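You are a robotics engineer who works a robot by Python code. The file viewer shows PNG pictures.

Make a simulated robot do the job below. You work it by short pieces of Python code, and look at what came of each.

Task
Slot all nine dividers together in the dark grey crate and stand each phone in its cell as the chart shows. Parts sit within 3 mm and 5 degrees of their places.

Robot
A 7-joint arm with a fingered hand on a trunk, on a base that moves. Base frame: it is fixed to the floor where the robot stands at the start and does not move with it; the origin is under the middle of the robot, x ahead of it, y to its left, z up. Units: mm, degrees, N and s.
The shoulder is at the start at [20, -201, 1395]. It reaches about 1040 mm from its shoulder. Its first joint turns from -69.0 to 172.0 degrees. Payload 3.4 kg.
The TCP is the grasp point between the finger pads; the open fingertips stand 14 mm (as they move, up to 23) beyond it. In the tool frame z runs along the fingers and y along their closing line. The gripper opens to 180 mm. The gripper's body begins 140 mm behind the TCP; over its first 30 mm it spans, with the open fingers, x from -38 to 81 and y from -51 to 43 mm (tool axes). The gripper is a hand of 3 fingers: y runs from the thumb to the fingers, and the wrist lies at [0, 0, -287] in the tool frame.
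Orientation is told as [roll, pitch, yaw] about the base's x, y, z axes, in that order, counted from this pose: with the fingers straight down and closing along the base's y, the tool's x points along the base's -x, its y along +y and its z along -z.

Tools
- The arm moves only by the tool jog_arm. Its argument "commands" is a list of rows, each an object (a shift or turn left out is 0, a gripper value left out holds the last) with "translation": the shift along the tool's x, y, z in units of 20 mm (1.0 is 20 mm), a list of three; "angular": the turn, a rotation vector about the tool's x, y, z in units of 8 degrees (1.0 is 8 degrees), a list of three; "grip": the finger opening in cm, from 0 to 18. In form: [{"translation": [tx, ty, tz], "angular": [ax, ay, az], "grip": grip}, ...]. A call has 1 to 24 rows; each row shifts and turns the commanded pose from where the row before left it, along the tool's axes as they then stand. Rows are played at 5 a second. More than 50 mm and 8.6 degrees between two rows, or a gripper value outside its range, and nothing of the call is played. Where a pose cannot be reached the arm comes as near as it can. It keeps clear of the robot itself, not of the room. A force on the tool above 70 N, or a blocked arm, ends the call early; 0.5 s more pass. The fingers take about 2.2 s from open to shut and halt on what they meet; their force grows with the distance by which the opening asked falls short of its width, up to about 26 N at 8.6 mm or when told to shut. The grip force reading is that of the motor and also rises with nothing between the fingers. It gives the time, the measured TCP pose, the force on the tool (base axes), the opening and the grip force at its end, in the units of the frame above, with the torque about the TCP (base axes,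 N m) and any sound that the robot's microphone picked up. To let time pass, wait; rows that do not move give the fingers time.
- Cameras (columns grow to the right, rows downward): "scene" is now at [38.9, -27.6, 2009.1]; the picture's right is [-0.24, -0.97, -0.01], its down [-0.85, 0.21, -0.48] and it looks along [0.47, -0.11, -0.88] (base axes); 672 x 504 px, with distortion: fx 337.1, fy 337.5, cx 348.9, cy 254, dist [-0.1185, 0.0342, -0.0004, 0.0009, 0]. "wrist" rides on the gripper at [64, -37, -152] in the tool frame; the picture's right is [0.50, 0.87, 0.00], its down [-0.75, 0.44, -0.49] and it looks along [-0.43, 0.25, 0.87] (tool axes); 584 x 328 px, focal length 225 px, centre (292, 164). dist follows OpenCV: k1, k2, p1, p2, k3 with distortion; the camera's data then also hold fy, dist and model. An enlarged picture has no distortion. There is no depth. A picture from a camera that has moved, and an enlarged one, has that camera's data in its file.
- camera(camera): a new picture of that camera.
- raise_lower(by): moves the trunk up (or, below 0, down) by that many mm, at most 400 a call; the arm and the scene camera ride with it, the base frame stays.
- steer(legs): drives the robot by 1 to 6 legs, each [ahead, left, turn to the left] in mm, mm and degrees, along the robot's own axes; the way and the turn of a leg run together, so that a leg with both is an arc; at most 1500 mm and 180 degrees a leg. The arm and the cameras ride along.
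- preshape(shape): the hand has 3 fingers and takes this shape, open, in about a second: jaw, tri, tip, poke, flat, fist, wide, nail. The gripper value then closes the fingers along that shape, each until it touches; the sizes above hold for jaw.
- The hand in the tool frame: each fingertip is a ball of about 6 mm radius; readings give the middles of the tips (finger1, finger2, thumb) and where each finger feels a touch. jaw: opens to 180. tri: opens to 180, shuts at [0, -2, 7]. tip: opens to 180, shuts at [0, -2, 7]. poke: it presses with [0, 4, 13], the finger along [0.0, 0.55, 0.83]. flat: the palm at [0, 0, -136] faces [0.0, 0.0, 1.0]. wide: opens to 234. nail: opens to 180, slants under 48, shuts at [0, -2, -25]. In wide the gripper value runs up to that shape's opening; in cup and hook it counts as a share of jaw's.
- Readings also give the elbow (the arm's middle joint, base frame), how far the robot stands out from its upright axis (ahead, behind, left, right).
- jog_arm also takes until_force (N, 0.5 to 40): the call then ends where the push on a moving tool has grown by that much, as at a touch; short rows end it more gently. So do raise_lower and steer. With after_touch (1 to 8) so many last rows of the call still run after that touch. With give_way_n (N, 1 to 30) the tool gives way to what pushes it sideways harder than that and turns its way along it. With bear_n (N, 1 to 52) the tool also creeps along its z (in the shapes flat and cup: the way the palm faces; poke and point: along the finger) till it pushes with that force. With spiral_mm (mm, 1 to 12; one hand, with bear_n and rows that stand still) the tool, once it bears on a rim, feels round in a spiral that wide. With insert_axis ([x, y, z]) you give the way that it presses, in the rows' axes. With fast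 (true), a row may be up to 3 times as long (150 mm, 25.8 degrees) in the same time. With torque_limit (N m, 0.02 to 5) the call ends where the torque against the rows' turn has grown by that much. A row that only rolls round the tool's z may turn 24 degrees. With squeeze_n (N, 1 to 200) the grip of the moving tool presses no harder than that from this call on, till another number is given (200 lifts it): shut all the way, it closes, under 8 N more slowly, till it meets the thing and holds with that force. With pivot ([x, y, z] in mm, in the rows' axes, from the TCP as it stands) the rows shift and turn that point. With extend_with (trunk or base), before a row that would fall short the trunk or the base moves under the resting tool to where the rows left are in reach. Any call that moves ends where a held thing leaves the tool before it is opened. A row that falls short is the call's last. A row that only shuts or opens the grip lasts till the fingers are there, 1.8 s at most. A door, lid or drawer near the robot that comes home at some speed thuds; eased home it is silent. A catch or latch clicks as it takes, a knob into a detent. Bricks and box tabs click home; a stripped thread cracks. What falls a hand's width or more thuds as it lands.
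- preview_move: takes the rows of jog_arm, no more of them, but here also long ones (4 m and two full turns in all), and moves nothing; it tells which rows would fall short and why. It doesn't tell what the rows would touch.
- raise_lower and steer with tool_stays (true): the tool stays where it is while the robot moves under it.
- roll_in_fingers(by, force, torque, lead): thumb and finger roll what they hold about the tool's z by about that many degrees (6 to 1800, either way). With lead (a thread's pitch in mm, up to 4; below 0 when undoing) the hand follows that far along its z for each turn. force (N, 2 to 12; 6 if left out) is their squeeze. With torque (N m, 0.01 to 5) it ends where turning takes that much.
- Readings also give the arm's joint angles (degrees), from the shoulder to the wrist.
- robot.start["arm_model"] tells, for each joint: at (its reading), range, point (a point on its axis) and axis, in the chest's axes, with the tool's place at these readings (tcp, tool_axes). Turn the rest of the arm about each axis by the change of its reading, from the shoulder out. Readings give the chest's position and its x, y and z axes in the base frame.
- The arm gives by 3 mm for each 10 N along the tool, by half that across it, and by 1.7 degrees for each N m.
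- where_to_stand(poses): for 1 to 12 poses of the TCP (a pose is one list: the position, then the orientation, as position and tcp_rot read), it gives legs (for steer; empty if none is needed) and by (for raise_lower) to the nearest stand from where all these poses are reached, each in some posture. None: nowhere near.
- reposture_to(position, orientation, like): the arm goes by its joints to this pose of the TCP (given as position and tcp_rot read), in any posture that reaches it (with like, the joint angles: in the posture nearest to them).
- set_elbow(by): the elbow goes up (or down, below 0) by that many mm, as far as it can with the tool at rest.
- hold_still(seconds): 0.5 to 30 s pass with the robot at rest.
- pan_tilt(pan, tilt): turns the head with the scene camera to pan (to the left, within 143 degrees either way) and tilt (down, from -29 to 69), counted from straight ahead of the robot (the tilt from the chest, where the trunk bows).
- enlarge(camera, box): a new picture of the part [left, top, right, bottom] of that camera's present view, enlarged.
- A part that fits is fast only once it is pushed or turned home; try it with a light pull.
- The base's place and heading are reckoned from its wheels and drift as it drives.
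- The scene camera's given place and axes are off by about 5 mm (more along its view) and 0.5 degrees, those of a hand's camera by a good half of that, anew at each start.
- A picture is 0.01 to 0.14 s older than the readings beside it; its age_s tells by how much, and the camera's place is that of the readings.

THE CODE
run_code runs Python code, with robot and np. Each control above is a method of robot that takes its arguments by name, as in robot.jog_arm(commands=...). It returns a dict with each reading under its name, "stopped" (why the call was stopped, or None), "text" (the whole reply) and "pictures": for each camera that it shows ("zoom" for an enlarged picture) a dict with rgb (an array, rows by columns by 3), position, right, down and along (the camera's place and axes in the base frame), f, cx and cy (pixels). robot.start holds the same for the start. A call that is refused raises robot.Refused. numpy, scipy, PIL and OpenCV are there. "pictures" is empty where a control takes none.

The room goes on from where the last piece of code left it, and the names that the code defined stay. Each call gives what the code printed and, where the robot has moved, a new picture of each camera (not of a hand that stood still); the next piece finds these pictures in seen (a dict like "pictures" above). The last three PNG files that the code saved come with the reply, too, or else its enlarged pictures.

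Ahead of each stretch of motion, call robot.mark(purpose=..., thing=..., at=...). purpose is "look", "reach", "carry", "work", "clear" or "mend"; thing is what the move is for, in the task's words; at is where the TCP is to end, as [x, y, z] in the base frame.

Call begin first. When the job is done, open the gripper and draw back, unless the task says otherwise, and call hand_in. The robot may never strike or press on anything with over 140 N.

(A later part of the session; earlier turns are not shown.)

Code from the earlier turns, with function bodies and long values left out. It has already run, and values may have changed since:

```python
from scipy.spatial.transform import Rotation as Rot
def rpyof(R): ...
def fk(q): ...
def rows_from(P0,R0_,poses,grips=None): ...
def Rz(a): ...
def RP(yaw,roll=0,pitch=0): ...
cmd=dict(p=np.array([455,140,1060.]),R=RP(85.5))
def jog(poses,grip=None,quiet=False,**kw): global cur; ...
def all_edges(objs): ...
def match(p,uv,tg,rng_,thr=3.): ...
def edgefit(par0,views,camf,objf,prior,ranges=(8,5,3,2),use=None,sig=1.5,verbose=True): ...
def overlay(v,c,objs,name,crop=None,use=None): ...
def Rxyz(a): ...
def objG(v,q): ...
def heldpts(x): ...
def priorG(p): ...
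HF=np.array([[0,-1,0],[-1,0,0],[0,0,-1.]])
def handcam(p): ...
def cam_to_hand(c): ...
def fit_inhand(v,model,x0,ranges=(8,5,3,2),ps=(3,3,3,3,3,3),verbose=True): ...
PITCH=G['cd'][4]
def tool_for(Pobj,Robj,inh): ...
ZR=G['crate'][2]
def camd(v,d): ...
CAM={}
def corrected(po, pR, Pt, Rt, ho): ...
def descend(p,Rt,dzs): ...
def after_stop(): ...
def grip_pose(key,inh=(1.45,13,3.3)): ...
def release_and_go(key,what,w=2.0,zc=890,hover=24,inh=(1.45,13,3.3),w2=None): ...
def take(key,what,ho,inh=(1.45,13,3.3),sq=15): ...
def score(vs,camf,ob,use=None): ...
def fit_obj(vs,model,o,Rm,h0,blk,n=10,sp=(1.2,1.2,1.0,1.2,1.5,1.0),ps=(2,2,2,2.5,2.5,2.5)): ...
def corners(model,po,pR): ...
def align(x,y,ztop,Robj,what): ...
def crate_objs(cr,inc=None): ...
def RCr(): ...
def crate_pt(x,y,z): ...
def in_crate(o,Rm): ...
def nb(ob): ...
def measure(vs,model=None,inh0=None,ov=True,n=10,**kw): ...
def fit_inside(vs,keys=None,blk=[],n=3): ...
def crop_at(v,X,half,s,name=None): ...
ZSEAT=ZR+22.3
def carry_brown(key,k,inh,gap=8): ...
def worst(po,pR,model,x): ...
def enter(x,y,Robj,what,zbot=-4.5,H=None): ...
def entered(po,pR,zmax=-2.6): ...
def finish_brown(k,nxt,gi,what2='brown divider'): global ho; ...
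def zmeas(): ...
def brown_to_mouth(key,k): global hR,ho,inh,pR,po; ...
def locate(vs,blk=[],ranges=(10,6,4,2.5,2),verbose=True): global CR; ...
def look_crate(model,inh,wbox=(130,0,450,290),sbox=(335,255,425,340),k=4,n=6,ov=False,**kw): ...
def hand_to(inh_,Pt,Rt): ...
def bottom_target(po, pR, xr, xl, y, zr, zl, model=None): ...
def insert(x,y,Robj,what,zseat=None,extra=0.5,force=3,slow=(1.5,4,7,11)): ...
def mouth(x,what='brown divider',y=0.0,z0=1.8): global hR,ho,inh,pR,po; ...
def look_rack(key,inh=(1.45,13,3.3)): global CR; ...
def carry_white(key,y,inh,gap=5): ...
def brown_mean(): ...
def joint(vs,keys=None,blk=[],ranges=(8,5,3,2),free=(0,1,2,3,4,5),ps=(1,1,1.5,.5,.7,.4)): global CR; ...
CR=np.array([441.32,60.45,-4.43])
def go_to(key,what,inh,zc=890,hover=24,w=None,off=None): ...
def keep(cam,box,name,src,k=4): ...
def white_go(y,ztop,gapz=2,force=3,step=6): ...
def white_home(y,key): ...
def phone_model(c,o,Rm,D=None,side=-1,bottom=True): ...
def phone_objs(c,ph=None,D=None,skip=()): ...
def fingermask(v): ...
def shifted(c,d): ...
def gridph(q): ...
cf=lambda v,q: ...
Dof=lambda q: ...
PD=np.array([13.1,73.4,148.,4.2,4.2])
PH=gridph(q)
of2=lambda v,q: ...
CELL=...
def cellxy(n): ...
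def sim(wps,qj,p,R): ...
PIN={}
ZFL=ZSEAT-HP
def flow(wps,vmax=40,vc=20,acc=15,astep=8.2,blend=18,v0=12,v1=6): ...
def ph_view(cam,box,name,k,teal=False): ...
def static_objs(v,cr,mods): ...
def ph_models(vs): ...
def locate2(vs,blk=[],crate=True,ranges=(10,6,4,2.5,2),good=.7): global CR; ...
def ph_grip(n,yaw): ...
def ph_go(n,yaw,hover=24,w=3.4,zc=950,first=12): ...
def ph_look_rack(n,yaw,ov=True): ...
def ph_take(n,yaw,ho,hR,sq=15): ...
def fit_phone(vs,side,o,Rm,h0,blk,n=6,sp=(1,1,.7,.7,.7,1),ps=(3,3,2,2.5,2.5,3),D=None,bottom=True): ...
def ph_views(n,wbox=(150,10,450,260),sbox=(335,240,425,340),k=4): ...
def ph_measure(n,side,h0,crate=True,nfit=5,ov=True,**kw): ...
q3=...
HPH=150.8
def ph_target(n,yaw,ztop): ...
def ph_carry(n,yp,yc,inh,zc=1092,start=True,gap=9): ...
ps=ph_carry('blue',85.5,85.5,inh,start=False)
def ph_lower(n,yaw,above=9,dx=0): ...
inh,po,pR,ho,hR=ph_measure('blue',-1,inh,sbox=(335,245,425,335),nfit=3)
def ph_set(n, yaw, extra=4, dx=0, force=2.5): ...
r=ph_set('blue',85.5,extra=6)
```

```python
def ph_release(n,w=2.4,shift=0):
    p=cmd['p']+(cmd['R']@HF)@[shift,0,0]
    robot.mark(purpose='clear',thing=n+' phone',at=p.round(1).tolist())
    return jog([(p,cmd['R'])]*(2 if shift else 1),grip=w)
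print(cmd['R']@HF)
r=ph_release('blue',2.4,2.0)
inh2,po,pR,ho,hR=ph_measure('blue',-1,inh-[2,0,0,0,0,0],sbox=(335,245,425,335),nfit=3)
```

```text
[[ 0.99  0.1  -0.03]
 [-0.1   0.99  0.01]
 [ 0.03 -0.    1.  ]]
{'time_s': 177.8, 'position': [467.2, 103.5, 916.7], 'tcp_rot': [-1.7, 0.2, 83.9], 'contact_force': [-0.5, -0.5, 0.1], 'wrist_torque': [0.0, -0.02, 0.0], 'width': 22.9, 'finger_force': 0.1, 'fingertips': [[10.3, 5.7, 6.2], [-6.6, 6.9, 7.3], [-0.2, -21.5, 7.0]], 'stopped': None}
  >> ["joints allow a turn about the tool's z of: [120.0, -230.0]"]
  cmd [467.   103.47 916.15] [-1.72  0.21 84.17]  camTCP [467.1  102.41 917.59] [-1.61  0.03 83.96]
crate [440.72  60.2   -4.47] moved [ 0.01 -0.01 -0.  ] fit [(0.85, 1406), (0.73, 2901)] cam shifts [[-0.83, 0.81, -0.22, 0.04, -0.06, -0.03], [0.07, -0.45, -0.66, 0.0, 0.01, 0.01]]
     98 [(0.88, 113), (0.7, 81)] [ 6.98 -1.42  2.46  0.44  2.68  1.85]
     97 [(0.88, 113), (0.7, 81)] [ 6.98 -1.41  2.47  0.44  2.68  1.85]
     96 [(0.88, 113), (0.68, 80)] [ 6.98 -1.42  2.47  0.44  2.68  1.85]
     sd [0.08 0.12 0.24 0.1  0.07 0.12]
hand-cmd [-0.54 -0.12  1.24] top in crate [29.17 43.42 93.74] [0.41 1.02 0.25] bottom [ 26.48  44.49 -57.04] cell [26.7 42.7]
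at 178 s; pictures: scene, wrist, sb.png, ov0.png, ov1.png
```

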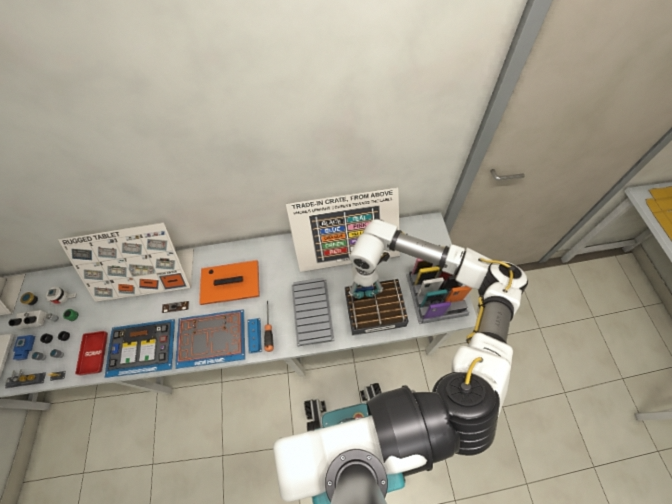

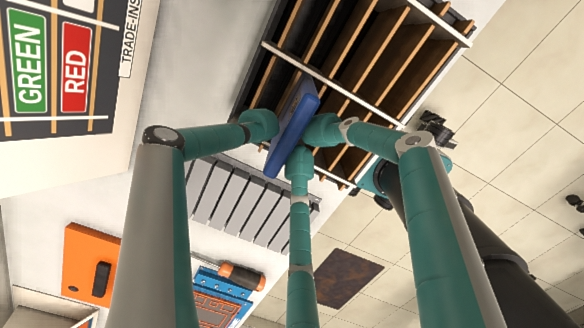

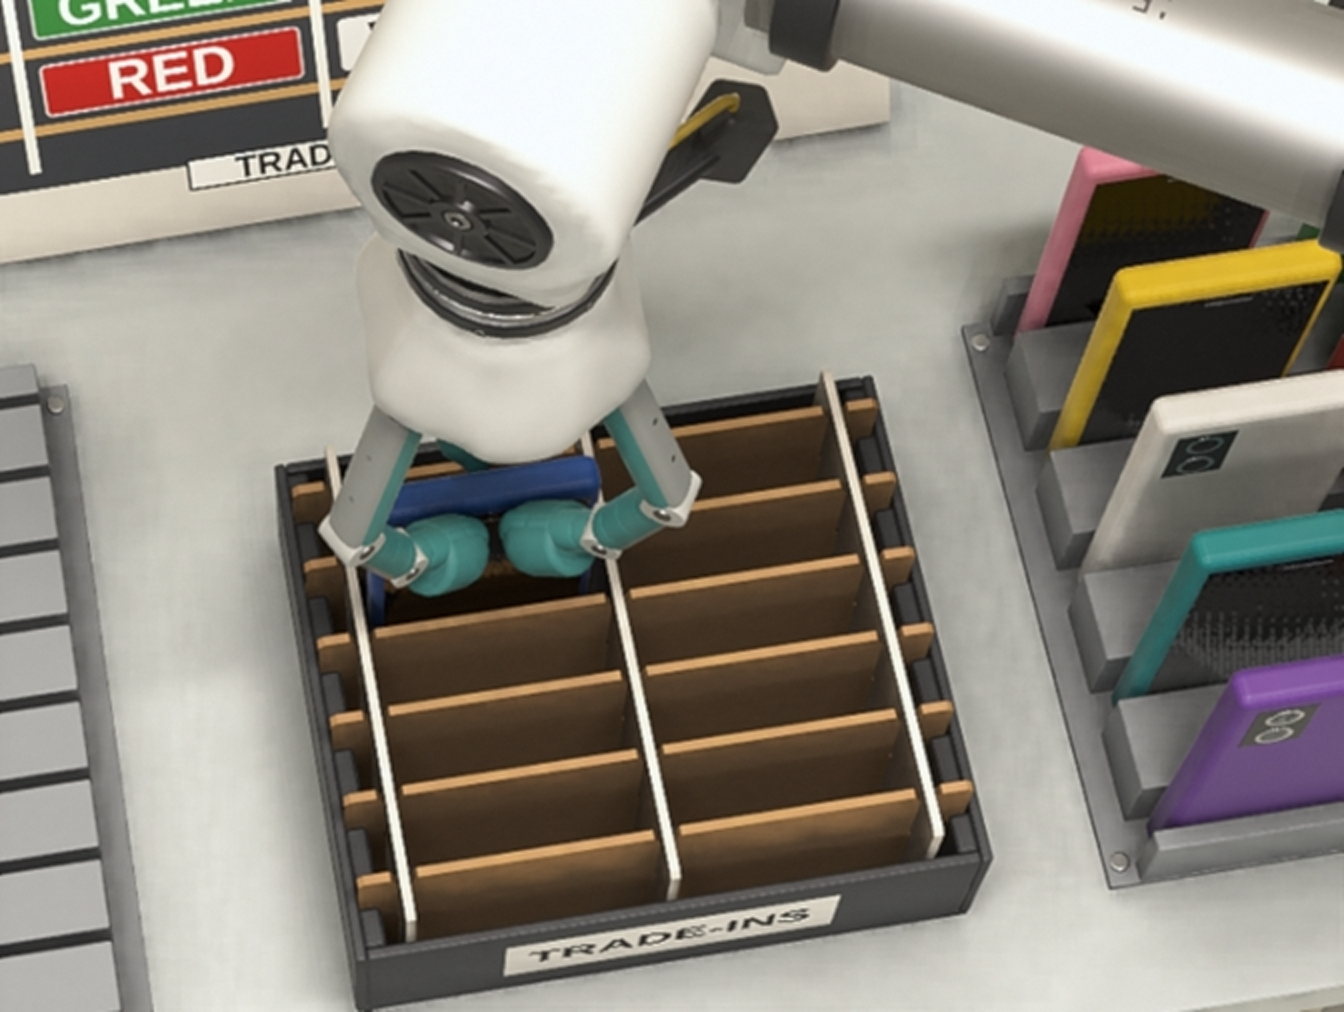

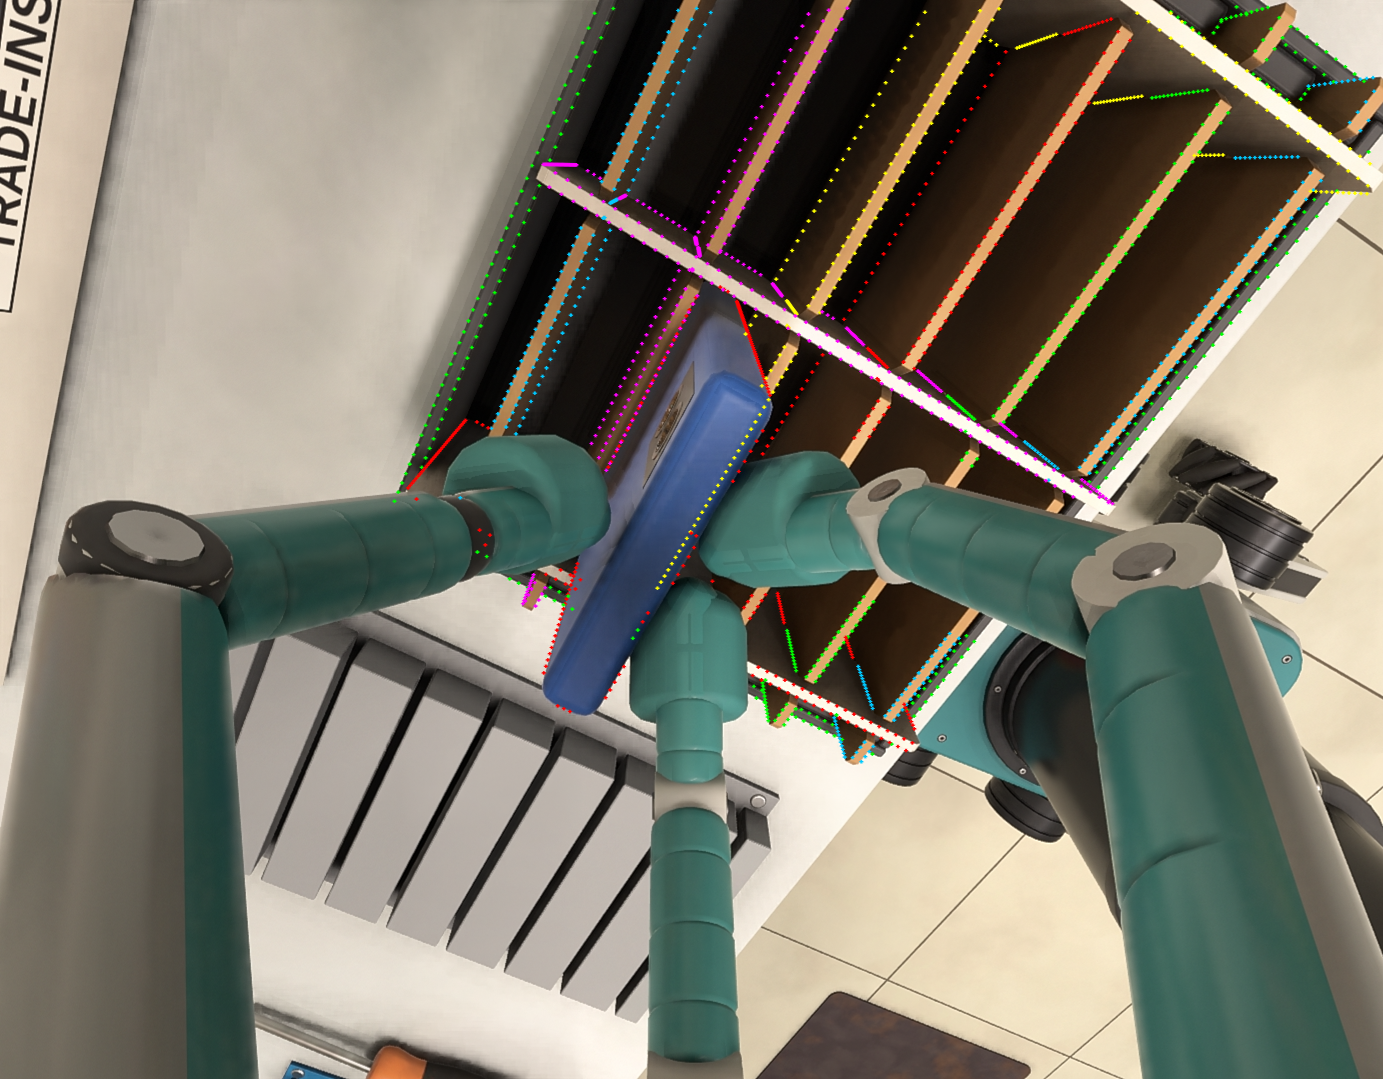

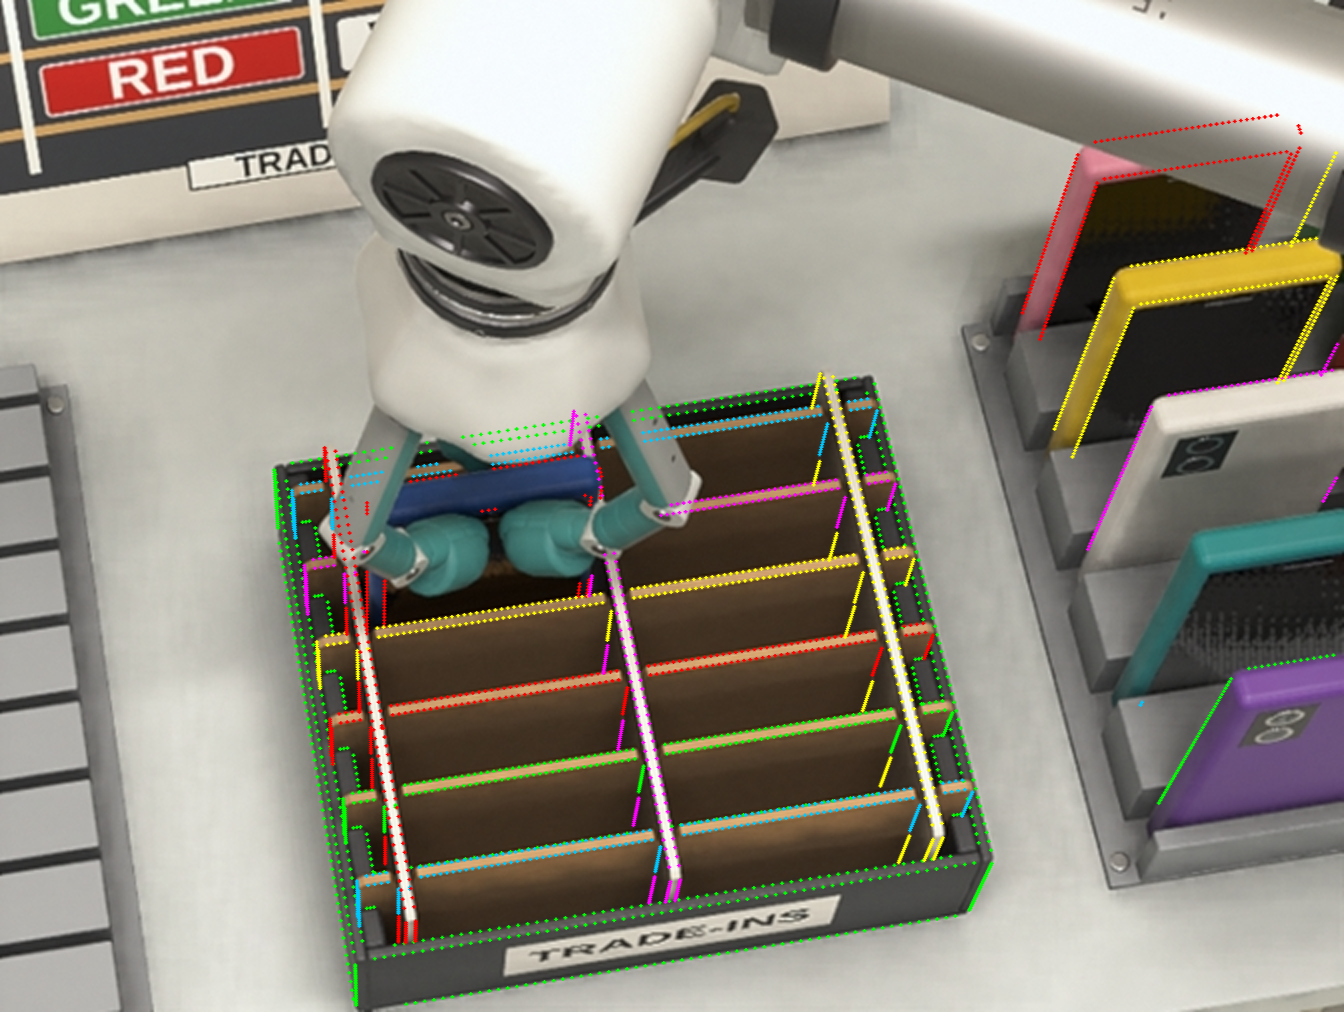

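```python
GPH=np.array([6.0,0,-.8])
for n in PH: PH[n][2]=917.4
def ph_go(n,yaw,hover=24,w=3.4,zc=952,back=0):
    g,Rg=ph_grip(n,yaw);g=g-[0,.3,.8];p0,R0c=cmd['p'].copy(),cmd['R'];p1=p0+(R0c@HF)@[-back,0,0]
    robot.mark(purpose='reach',thing=n+' phone',at=g.round(1).tolist())
    ps=[(p1+[0,0,2.5],R0c),(p1+[0,0,9],R0c)];cmd['p']=ps[-1][0]
    ps+=flow([(np.r_[p1[:2],zc],R0c,20),(np.r_[g[:2],zc+4],Rg,18),(g+[0,0,hover],Rg)],blend=12,v0=9);cmd['p']=p0
    gr=[w if i>3 else None for i,(p,_) in enumerate(ps)]
    t=robot.preview_move(commands=rows_from(cmd['p'],cmd['R'],ps[:24]))['text'].split('\n')[0];print(len(ps),t)
    if 'every row' in t: return jog(ps,grip=gr)
def ph_check(keys=None,sbox=(335,250,425,340),ov=True,extra=[]):
    """fit the placed phones (x, y, yaw; standing upright) in a scene picture"""
    ph_view('scene',sbox,'sc',2,teal=True);vs=['sc']+extra;locate2(['sc'],good=.5)
    keys=keys or list(PIN);mods=ph_models(vs);x0=np.array([PIN[k][[0,1,3,4,5]] for k in keys]);o=np.r_[CR[:2],ZR];Rc=RCr()
    rest={v:nb(crate_objs(CR))+nb([(mods[v][n],o+Rc@p[:3],Rc@Rxyz(p[3:])) for n,p in PIN.items() if n not in keys]) for v in vs}
    of=lambda v,q:[(mods[v][k],o+Rc@[x[0],x[1],PIN[k][2]],Rc@Rxyz(x[2:])) for k,x in zip(keys,q['x'])]+rest[v]
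    q,sd=edgefit(dict(x=x0),vs,lambda v,q:CAM[v],of,lambda q:((q['x']-x0)/[3,3,.1,.3,2]).ravel(),ranges=(10,6,4,2.5,2),verbose=False)
    for k,x in zip(keys,q['x']): PIN[k][[0,1,3,4,5]]=x;print(k,'off cell centre',x[:2]-cellxy(k),'angles',x[2:])
    print([score([v],lambda v:CAM[v],of(v,q))[1] for v in vs])
    if ov: overlay('sc',CAM['sc'],of('sc',q),'ov1')
PIN['blue']=np.array([26.6,43.5,93.7,0,0,0.2])
r=ph_go('black',85.5,back=1.5)
ho,hR=ph_look_rack('black',85.5)
ph_check()
```

```text
14 every row is in reach
{'time_s': 181.3, 'position': [432.7, -240.1, 942.2], 'tcp_rot': [-0.2, 0.0, 85.4], 'contact_force': [0.1, 0.1, 0.7], 'wrist_torque': [-0.03, 0.0, 0.01], 'width': 34.0, 'finger_force': 0.2, 'fingertips': [[20.1, 11.3, 7.8], [-19.9, 11.8, 6.8], [-0.4, -22.9, 7.2]], 'stopped': None}
  >> ["joints allow a turn about the tool's z of: [160.0, -180.0]"]
  cmd [ 431.85 -238.87  941.4 ] [ 0.    0.   85.56]  camTCP [ 431.02 -239.7   942.2 ] [-0.12  0.02 85.36]
crate [440.72  60.2   -4.47] moved [0. 0. 0.] fit [(0.79, 1774)] cam shifts [[1.65, 2.07, -0.22, 0.1, 0.07, 0.14]]
hand-cmd [0.49 1.44 0.73] to go [ -0.49  -1.14 -23.93] rot [-0.07  0.05  0.07]
crate [440.58  60.23  -4.45] moved [-0.15  0.04  0.02] fit [(0.76, 3364)] cam shifts [[0.17, -0.91, -0.52, 0.02, 0.02, 0.02]]
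blue off cell centre [-0.54  1.33] angles [ 0.02 -0.07  0.75]
[[(0.74, 175)]]
at 181 s; pictures: scene, wrist, ov0.png, sc.png, ov1.png
```

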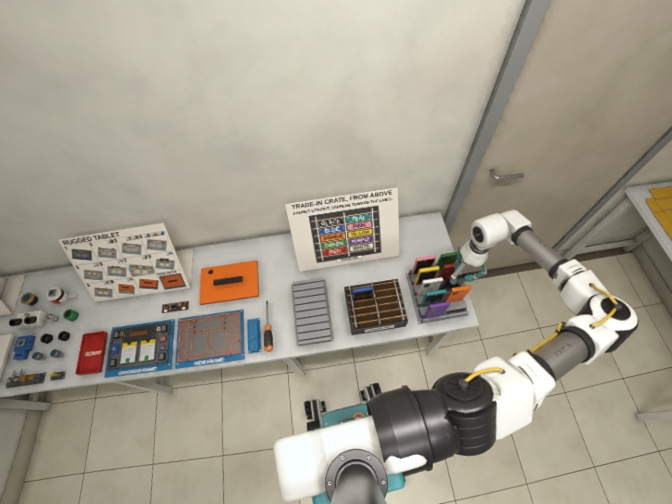

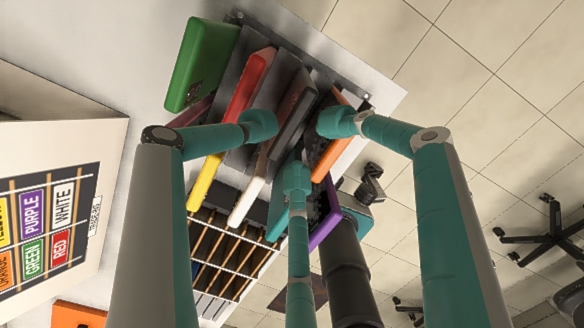

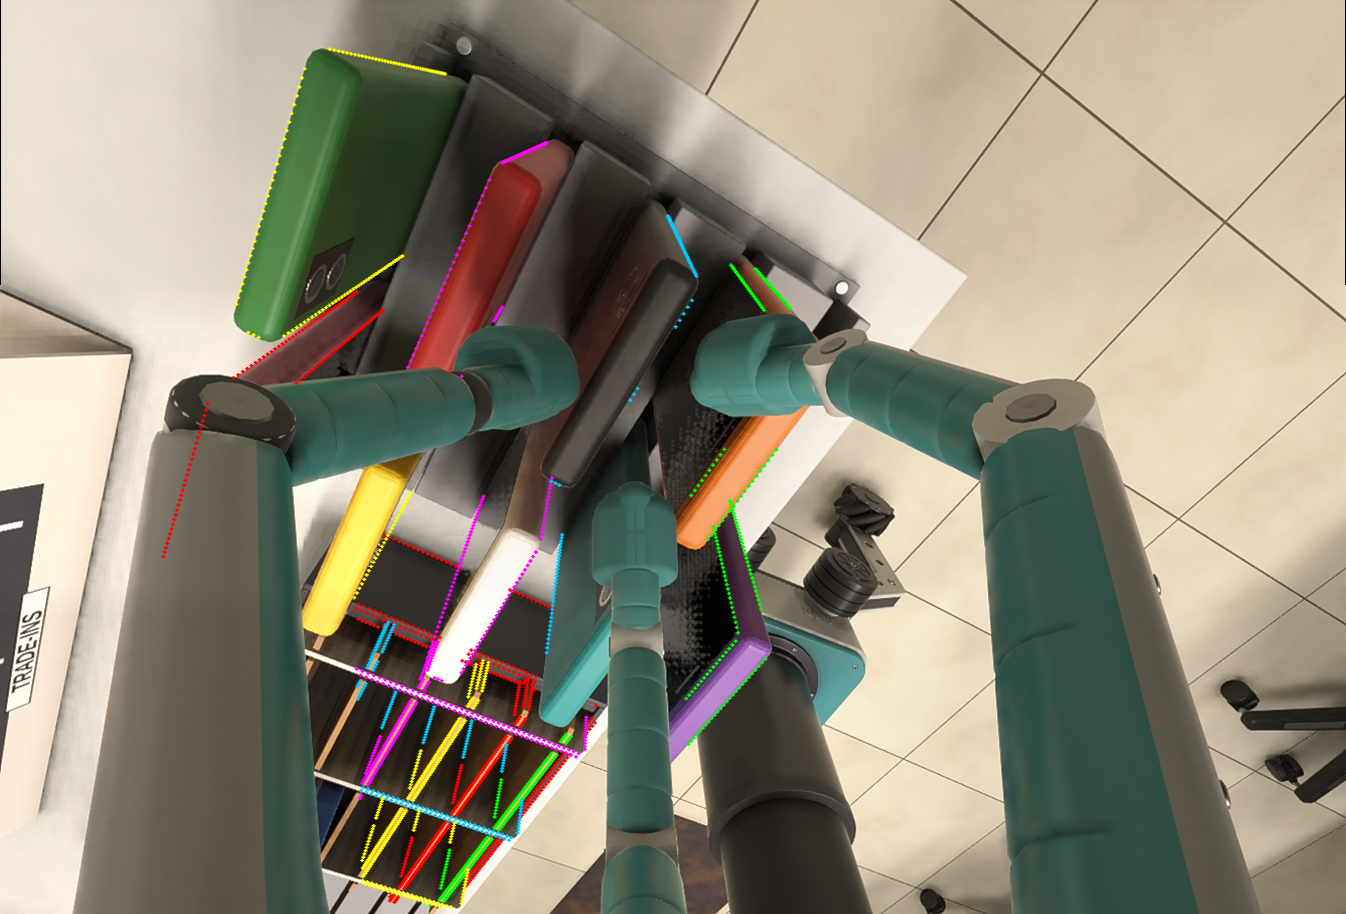

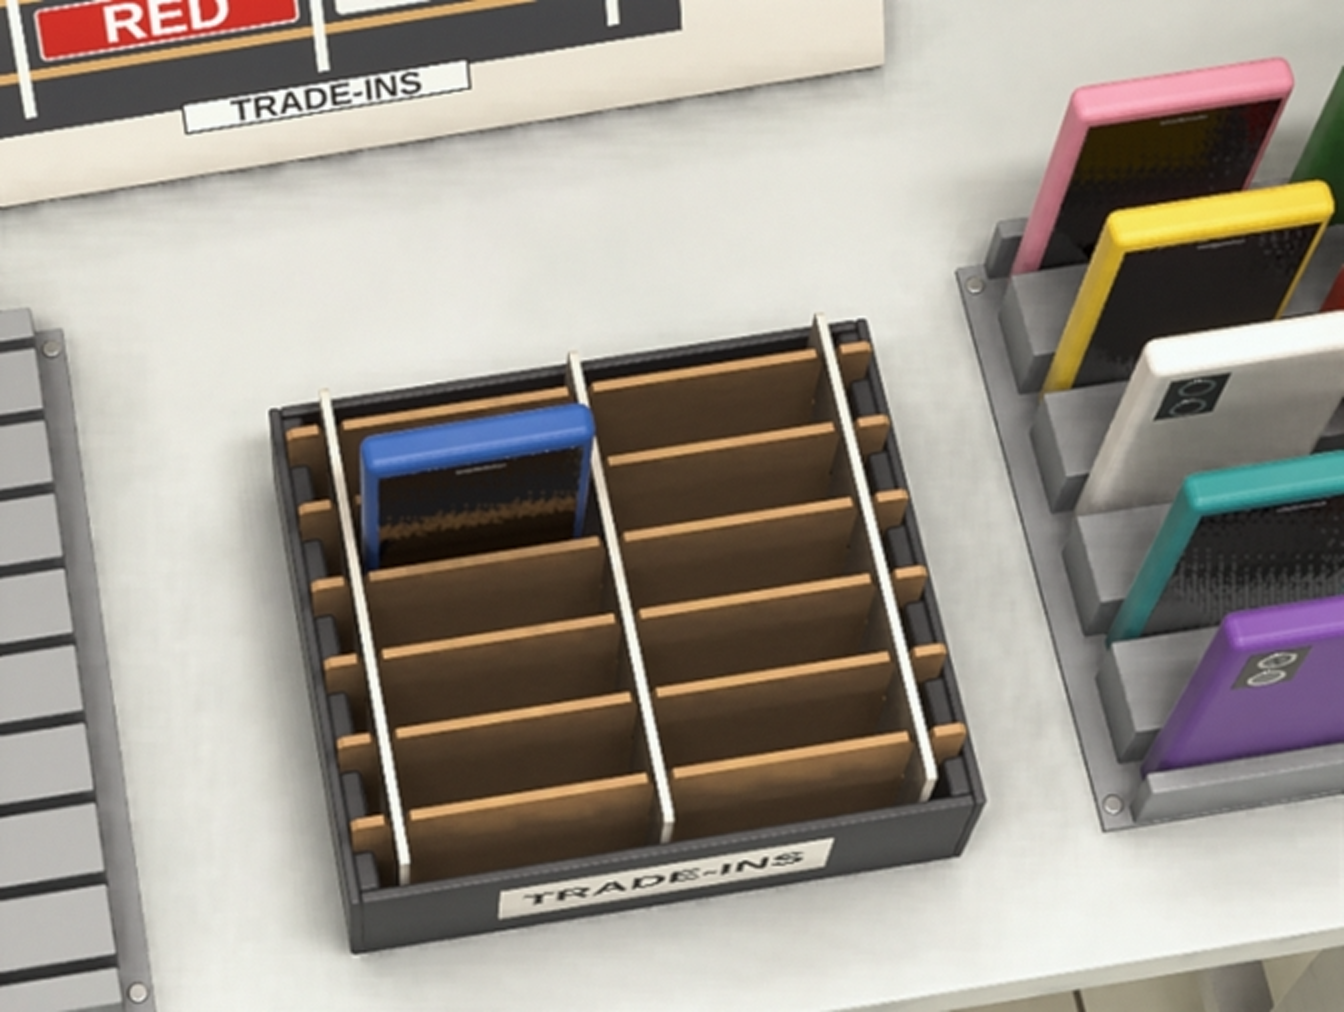

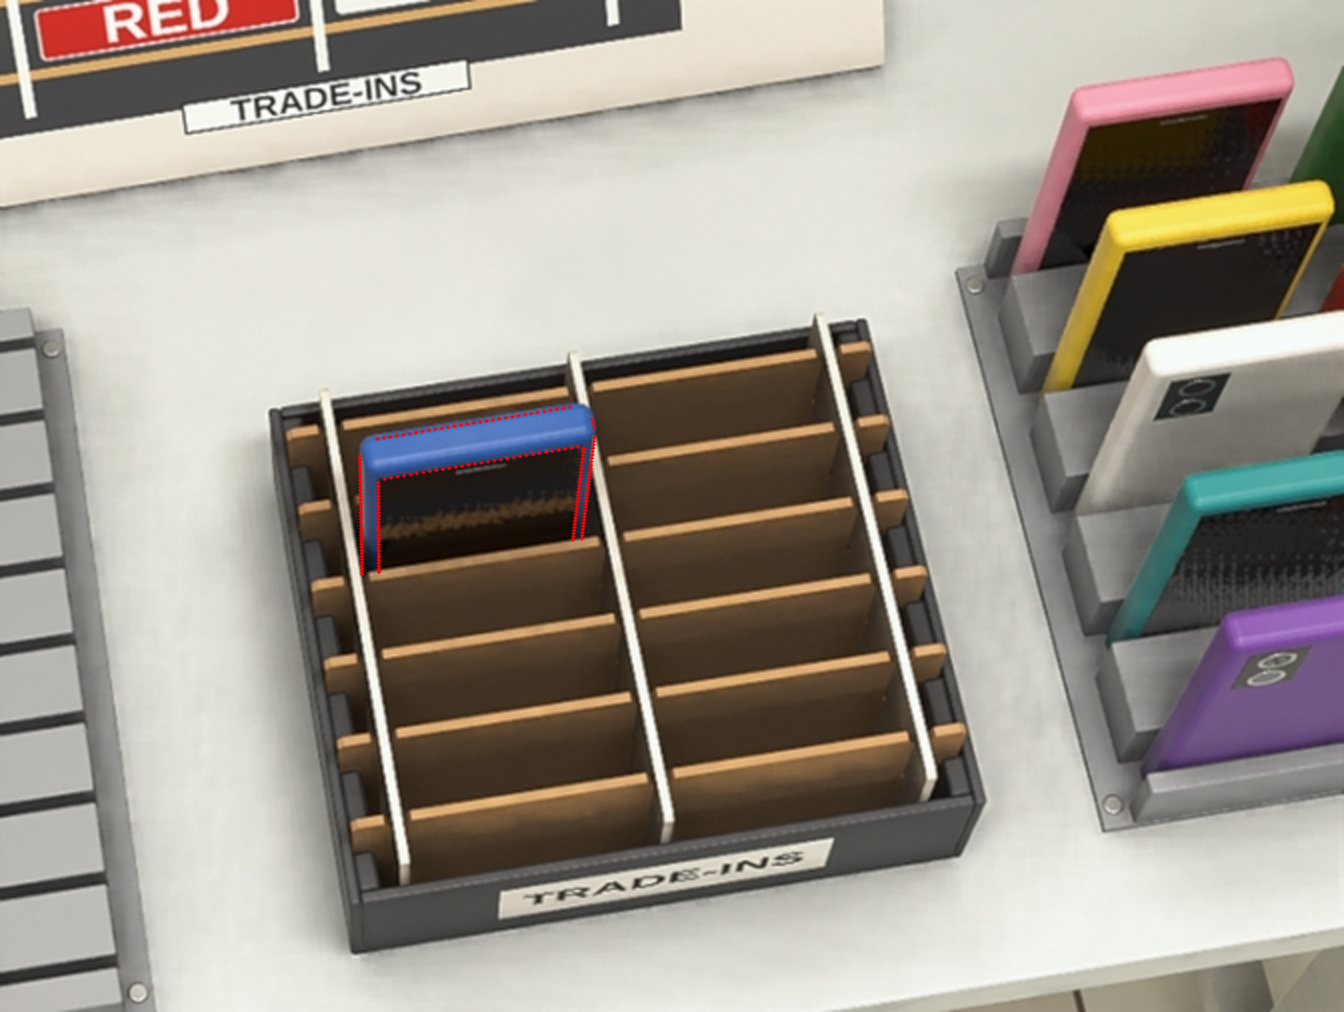

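```python
def cellxy(n): i,c=CELL[n];return np.array([(i-2)*PITCH-.1,(42.45 if c else -42.0)])
def ph_take(n,yaw,ho,hR,sq=15):
    g,Rg=ph_grip(n,yaw);p=cmd['p']+(g-ho);Rt=cmd['R']
    robot.mark(purpose='reach',thing=n+' phone',at=p.round(1).tolist())
    d=cmd['p'][2]-p[2]
    r=jog([(p+[0,0,d*k],Rt) for k in(.7,.35,0)],until_force=3)
    if r['stopped']: after_stop();return False
    r=jog([(p,Rt)]*3,grip=0.0,squeeze_n=sq)
    return r['finger_force']>sq*.8 and 9<r['width']<20
ok=ph_take('black',85.5,ho,hR);print(ok)
ph_view('wrist',[190,40,400,220],'wa2',5,teal=True)
```

```text
{'time_s': 182.7, 'position': [432.2, -241.4, 917.8], 'tcp_rot': [-0.2, 0.0, 85.4], 'contact_force': [-0.6, -0.6, -0.4], 'wrist_torque': [-0.03, -0.01, -0.01], 'width': 34.0, 'finger_force': 0.2, 'fingertips': [[20.1, 11.3, 7.8], [-19.9, 11.8, 6.8], [-0.4, -22.9, 7.2]], 'stopped': None}
  >> ["joints allow a turn about the tool's z of: [160.0, -180.0]"]
  cmd [ 431.36 -240.01  917.47] [ 0.    0.   85.56]  camTCP [ 432.91 -240.48  918.21] [-0.12  0.01 85.38]
{'time_s': 185.2, 'position': [430.8, -240.5, 917.0], 'tcp_rot': [-0.2, 0.0, 85.4], 'contact_force': [-0.1, -0.6, -0.4], 'wrist_torque': [0.0, 0.01, -0.03], 'width': 14.8, 'finger_force': 15.1, 'fingertips': [[6.2, 5.3, 5.0], [-1.8, 3.9, 6.3], [0.3, -16.3, 6.8]], 'stopped': None}
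  >> ['mean force: [0.1, 0.35, 0.04]', 'touch: [[4.4, 1.7, 5.2], [-1.4, 2.6, 6.1], [0.3, -11.2, 6.9]]', "joints allow a turn about the tool's z of: [160.0, -180.0]"]
  cmd [ 431.36 -240.01  917.47] [ 0.    0.   85.56]  camTCP [ 430.69 -239.88  918.4 ] [-0.01 -0.1  85.4 ]
True
at 185 s; pictures: scene, wrist, wa2.png
```

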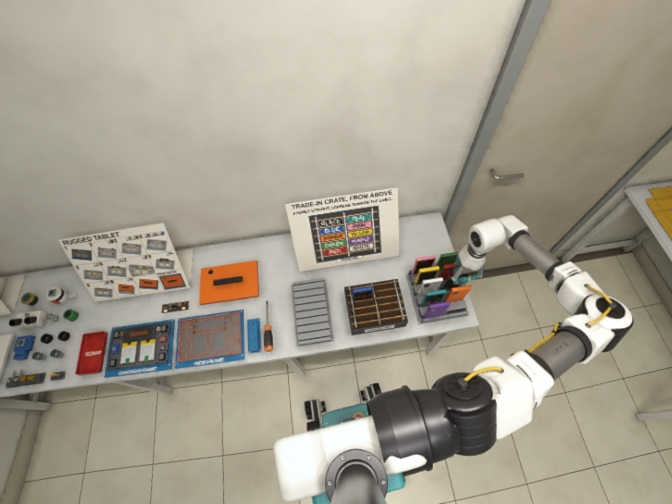

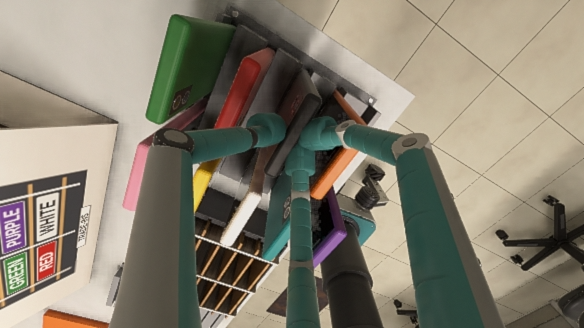

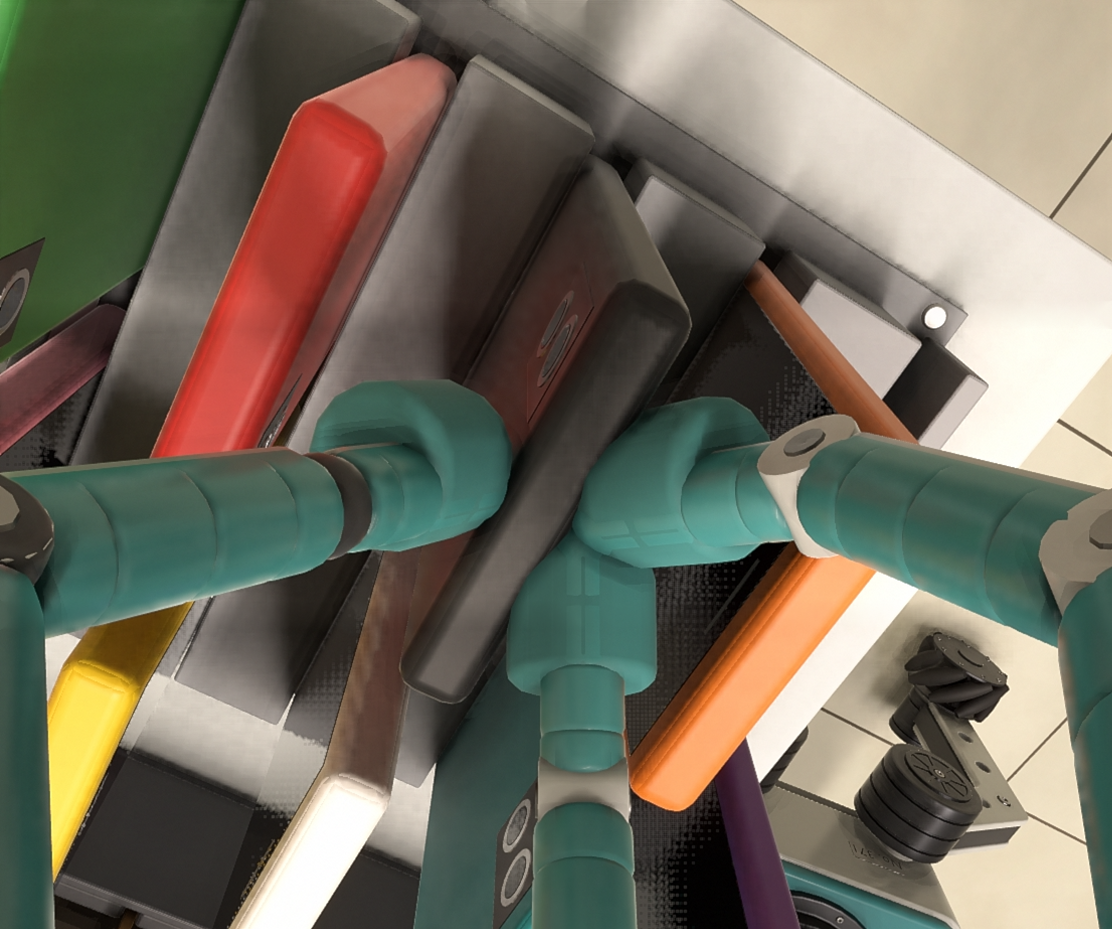

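```python
pb=PH.pop('black')
inh0,po,pR,ho,hR=ph_measure('black',-1,[6.2,-.5,-.5,0,0,1],crate=False,sbox=(420,235,510,320),nfit=3,ov=False)
p0,R0c=cmd['p'].copy(),cmd['R']
robot.mark(purpose='carry',thing='black phone',at=crate_pt(*cellxy('black'),920).round(1).tolist())
r=jog([(p0+[0,0,d],R0c) for d in (4,12,24,38,50)])
inh,po,pR,ho,hR=ph_measure('black',-1,inh0,crate=False,sbox=(420,235,510,320),nfit=3)
```

```text
crate [440.58  60.23  -4.45] moved [0. 0. 0.] fit [(0.74, 1063), (0.69, 938)] cam shifts [[1.16, 1.38, -0.71, 0.06, 0.01, 0.08], [-0.5, 0.03, 0.42, -0.01, 0.0, 0.03]]
     53 [(0.74, 67), (0.5, 120)] [ 5.48 -1.7  -0.56  1.31  1.37  0.53]
     53 [(0.73, 67), (0.5, 120)] [ 5.48 -1.7  -0.56  1.32  1.38  0.54]
     53 [(0.73, 67), (0.5, 119)] [ 5.48 -1.7  -0.56  1.33  1.39  0.54]
     sd [0.13 0.12 0.24 0.22 0.29 0.16]
hand-cmd [0.39 1.61 0.28] top in crate [  19.84 -300.12   90.87] [1.47 1.37 0.47] bottom [  16.19 -296.3   -59.84] cell [53.5  42.45]
{'time_s': 186.7, 'position': [432.7, -240.6, 966.8], 'tcp_rot': [-0.2, 0.0, 85.4], 'contact_force': [0.4, -0.7, -1.5], 'wrist_torque': [0.01, 0.01, -0.02], 'width': 14.8, 'finger_force': 15.2, 'fingertips': [[6.7, 3.5, 4.8], [-1.8, 3.9, 6.3], [0.3, -16.3, 6.8]], 'stopped': None}
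  >> ['touch: [[3.4, 1.5, 5.0], [-0.9, 1.4, 6.5], [0.4, -13.2, 6.8]]', "joints allow a turn about the tool's z of: [160.0, -180.0]"]
  cmd [ 431.36 -240.01  967.47] [ 0.    0.   85.56]  camTCP [ 431.81 -239.49  967.28] [-0.21 -0.02 85.31]
crate [440.58  60.23  -4.45] moved [0. 0. 0.] fit [(0.78, 1662), (0.7, 928)] cam shifts [[1.56, 1.91, 0.04, 0.04, 0.12, 0.22], [-0.46, 0.12, 0.51, -0.01, 0.0, 0.02]]
     85 [(0.85, 100), (0.45, 200)] [ 6.17 -1.88 -1.71  0.27  0.76  2.65]
     84 [(0.84, 100), (0.45, 202)] [ 6.09 -1.79 -1.37  0.24  0.72  2.53]
     84 [(0.84, 100), (0.45, 202)] [ 6.09 -1.79 -1.34  0.24  0.72  2.53]
     sd [0.1  0.12 0.27 0.08 0.05 0.12]
hand-cmd [ 1.45  2.4  -0.03] top in crate [  21.54 -299.43  139.42] [0.3  0.68 2.63] bottom [  19.72 -298.71  -11.37] cell [53.5  42.45]
at 187 s; pictures: scene, wrist, sb.png, ov0.png, ov1.png
```

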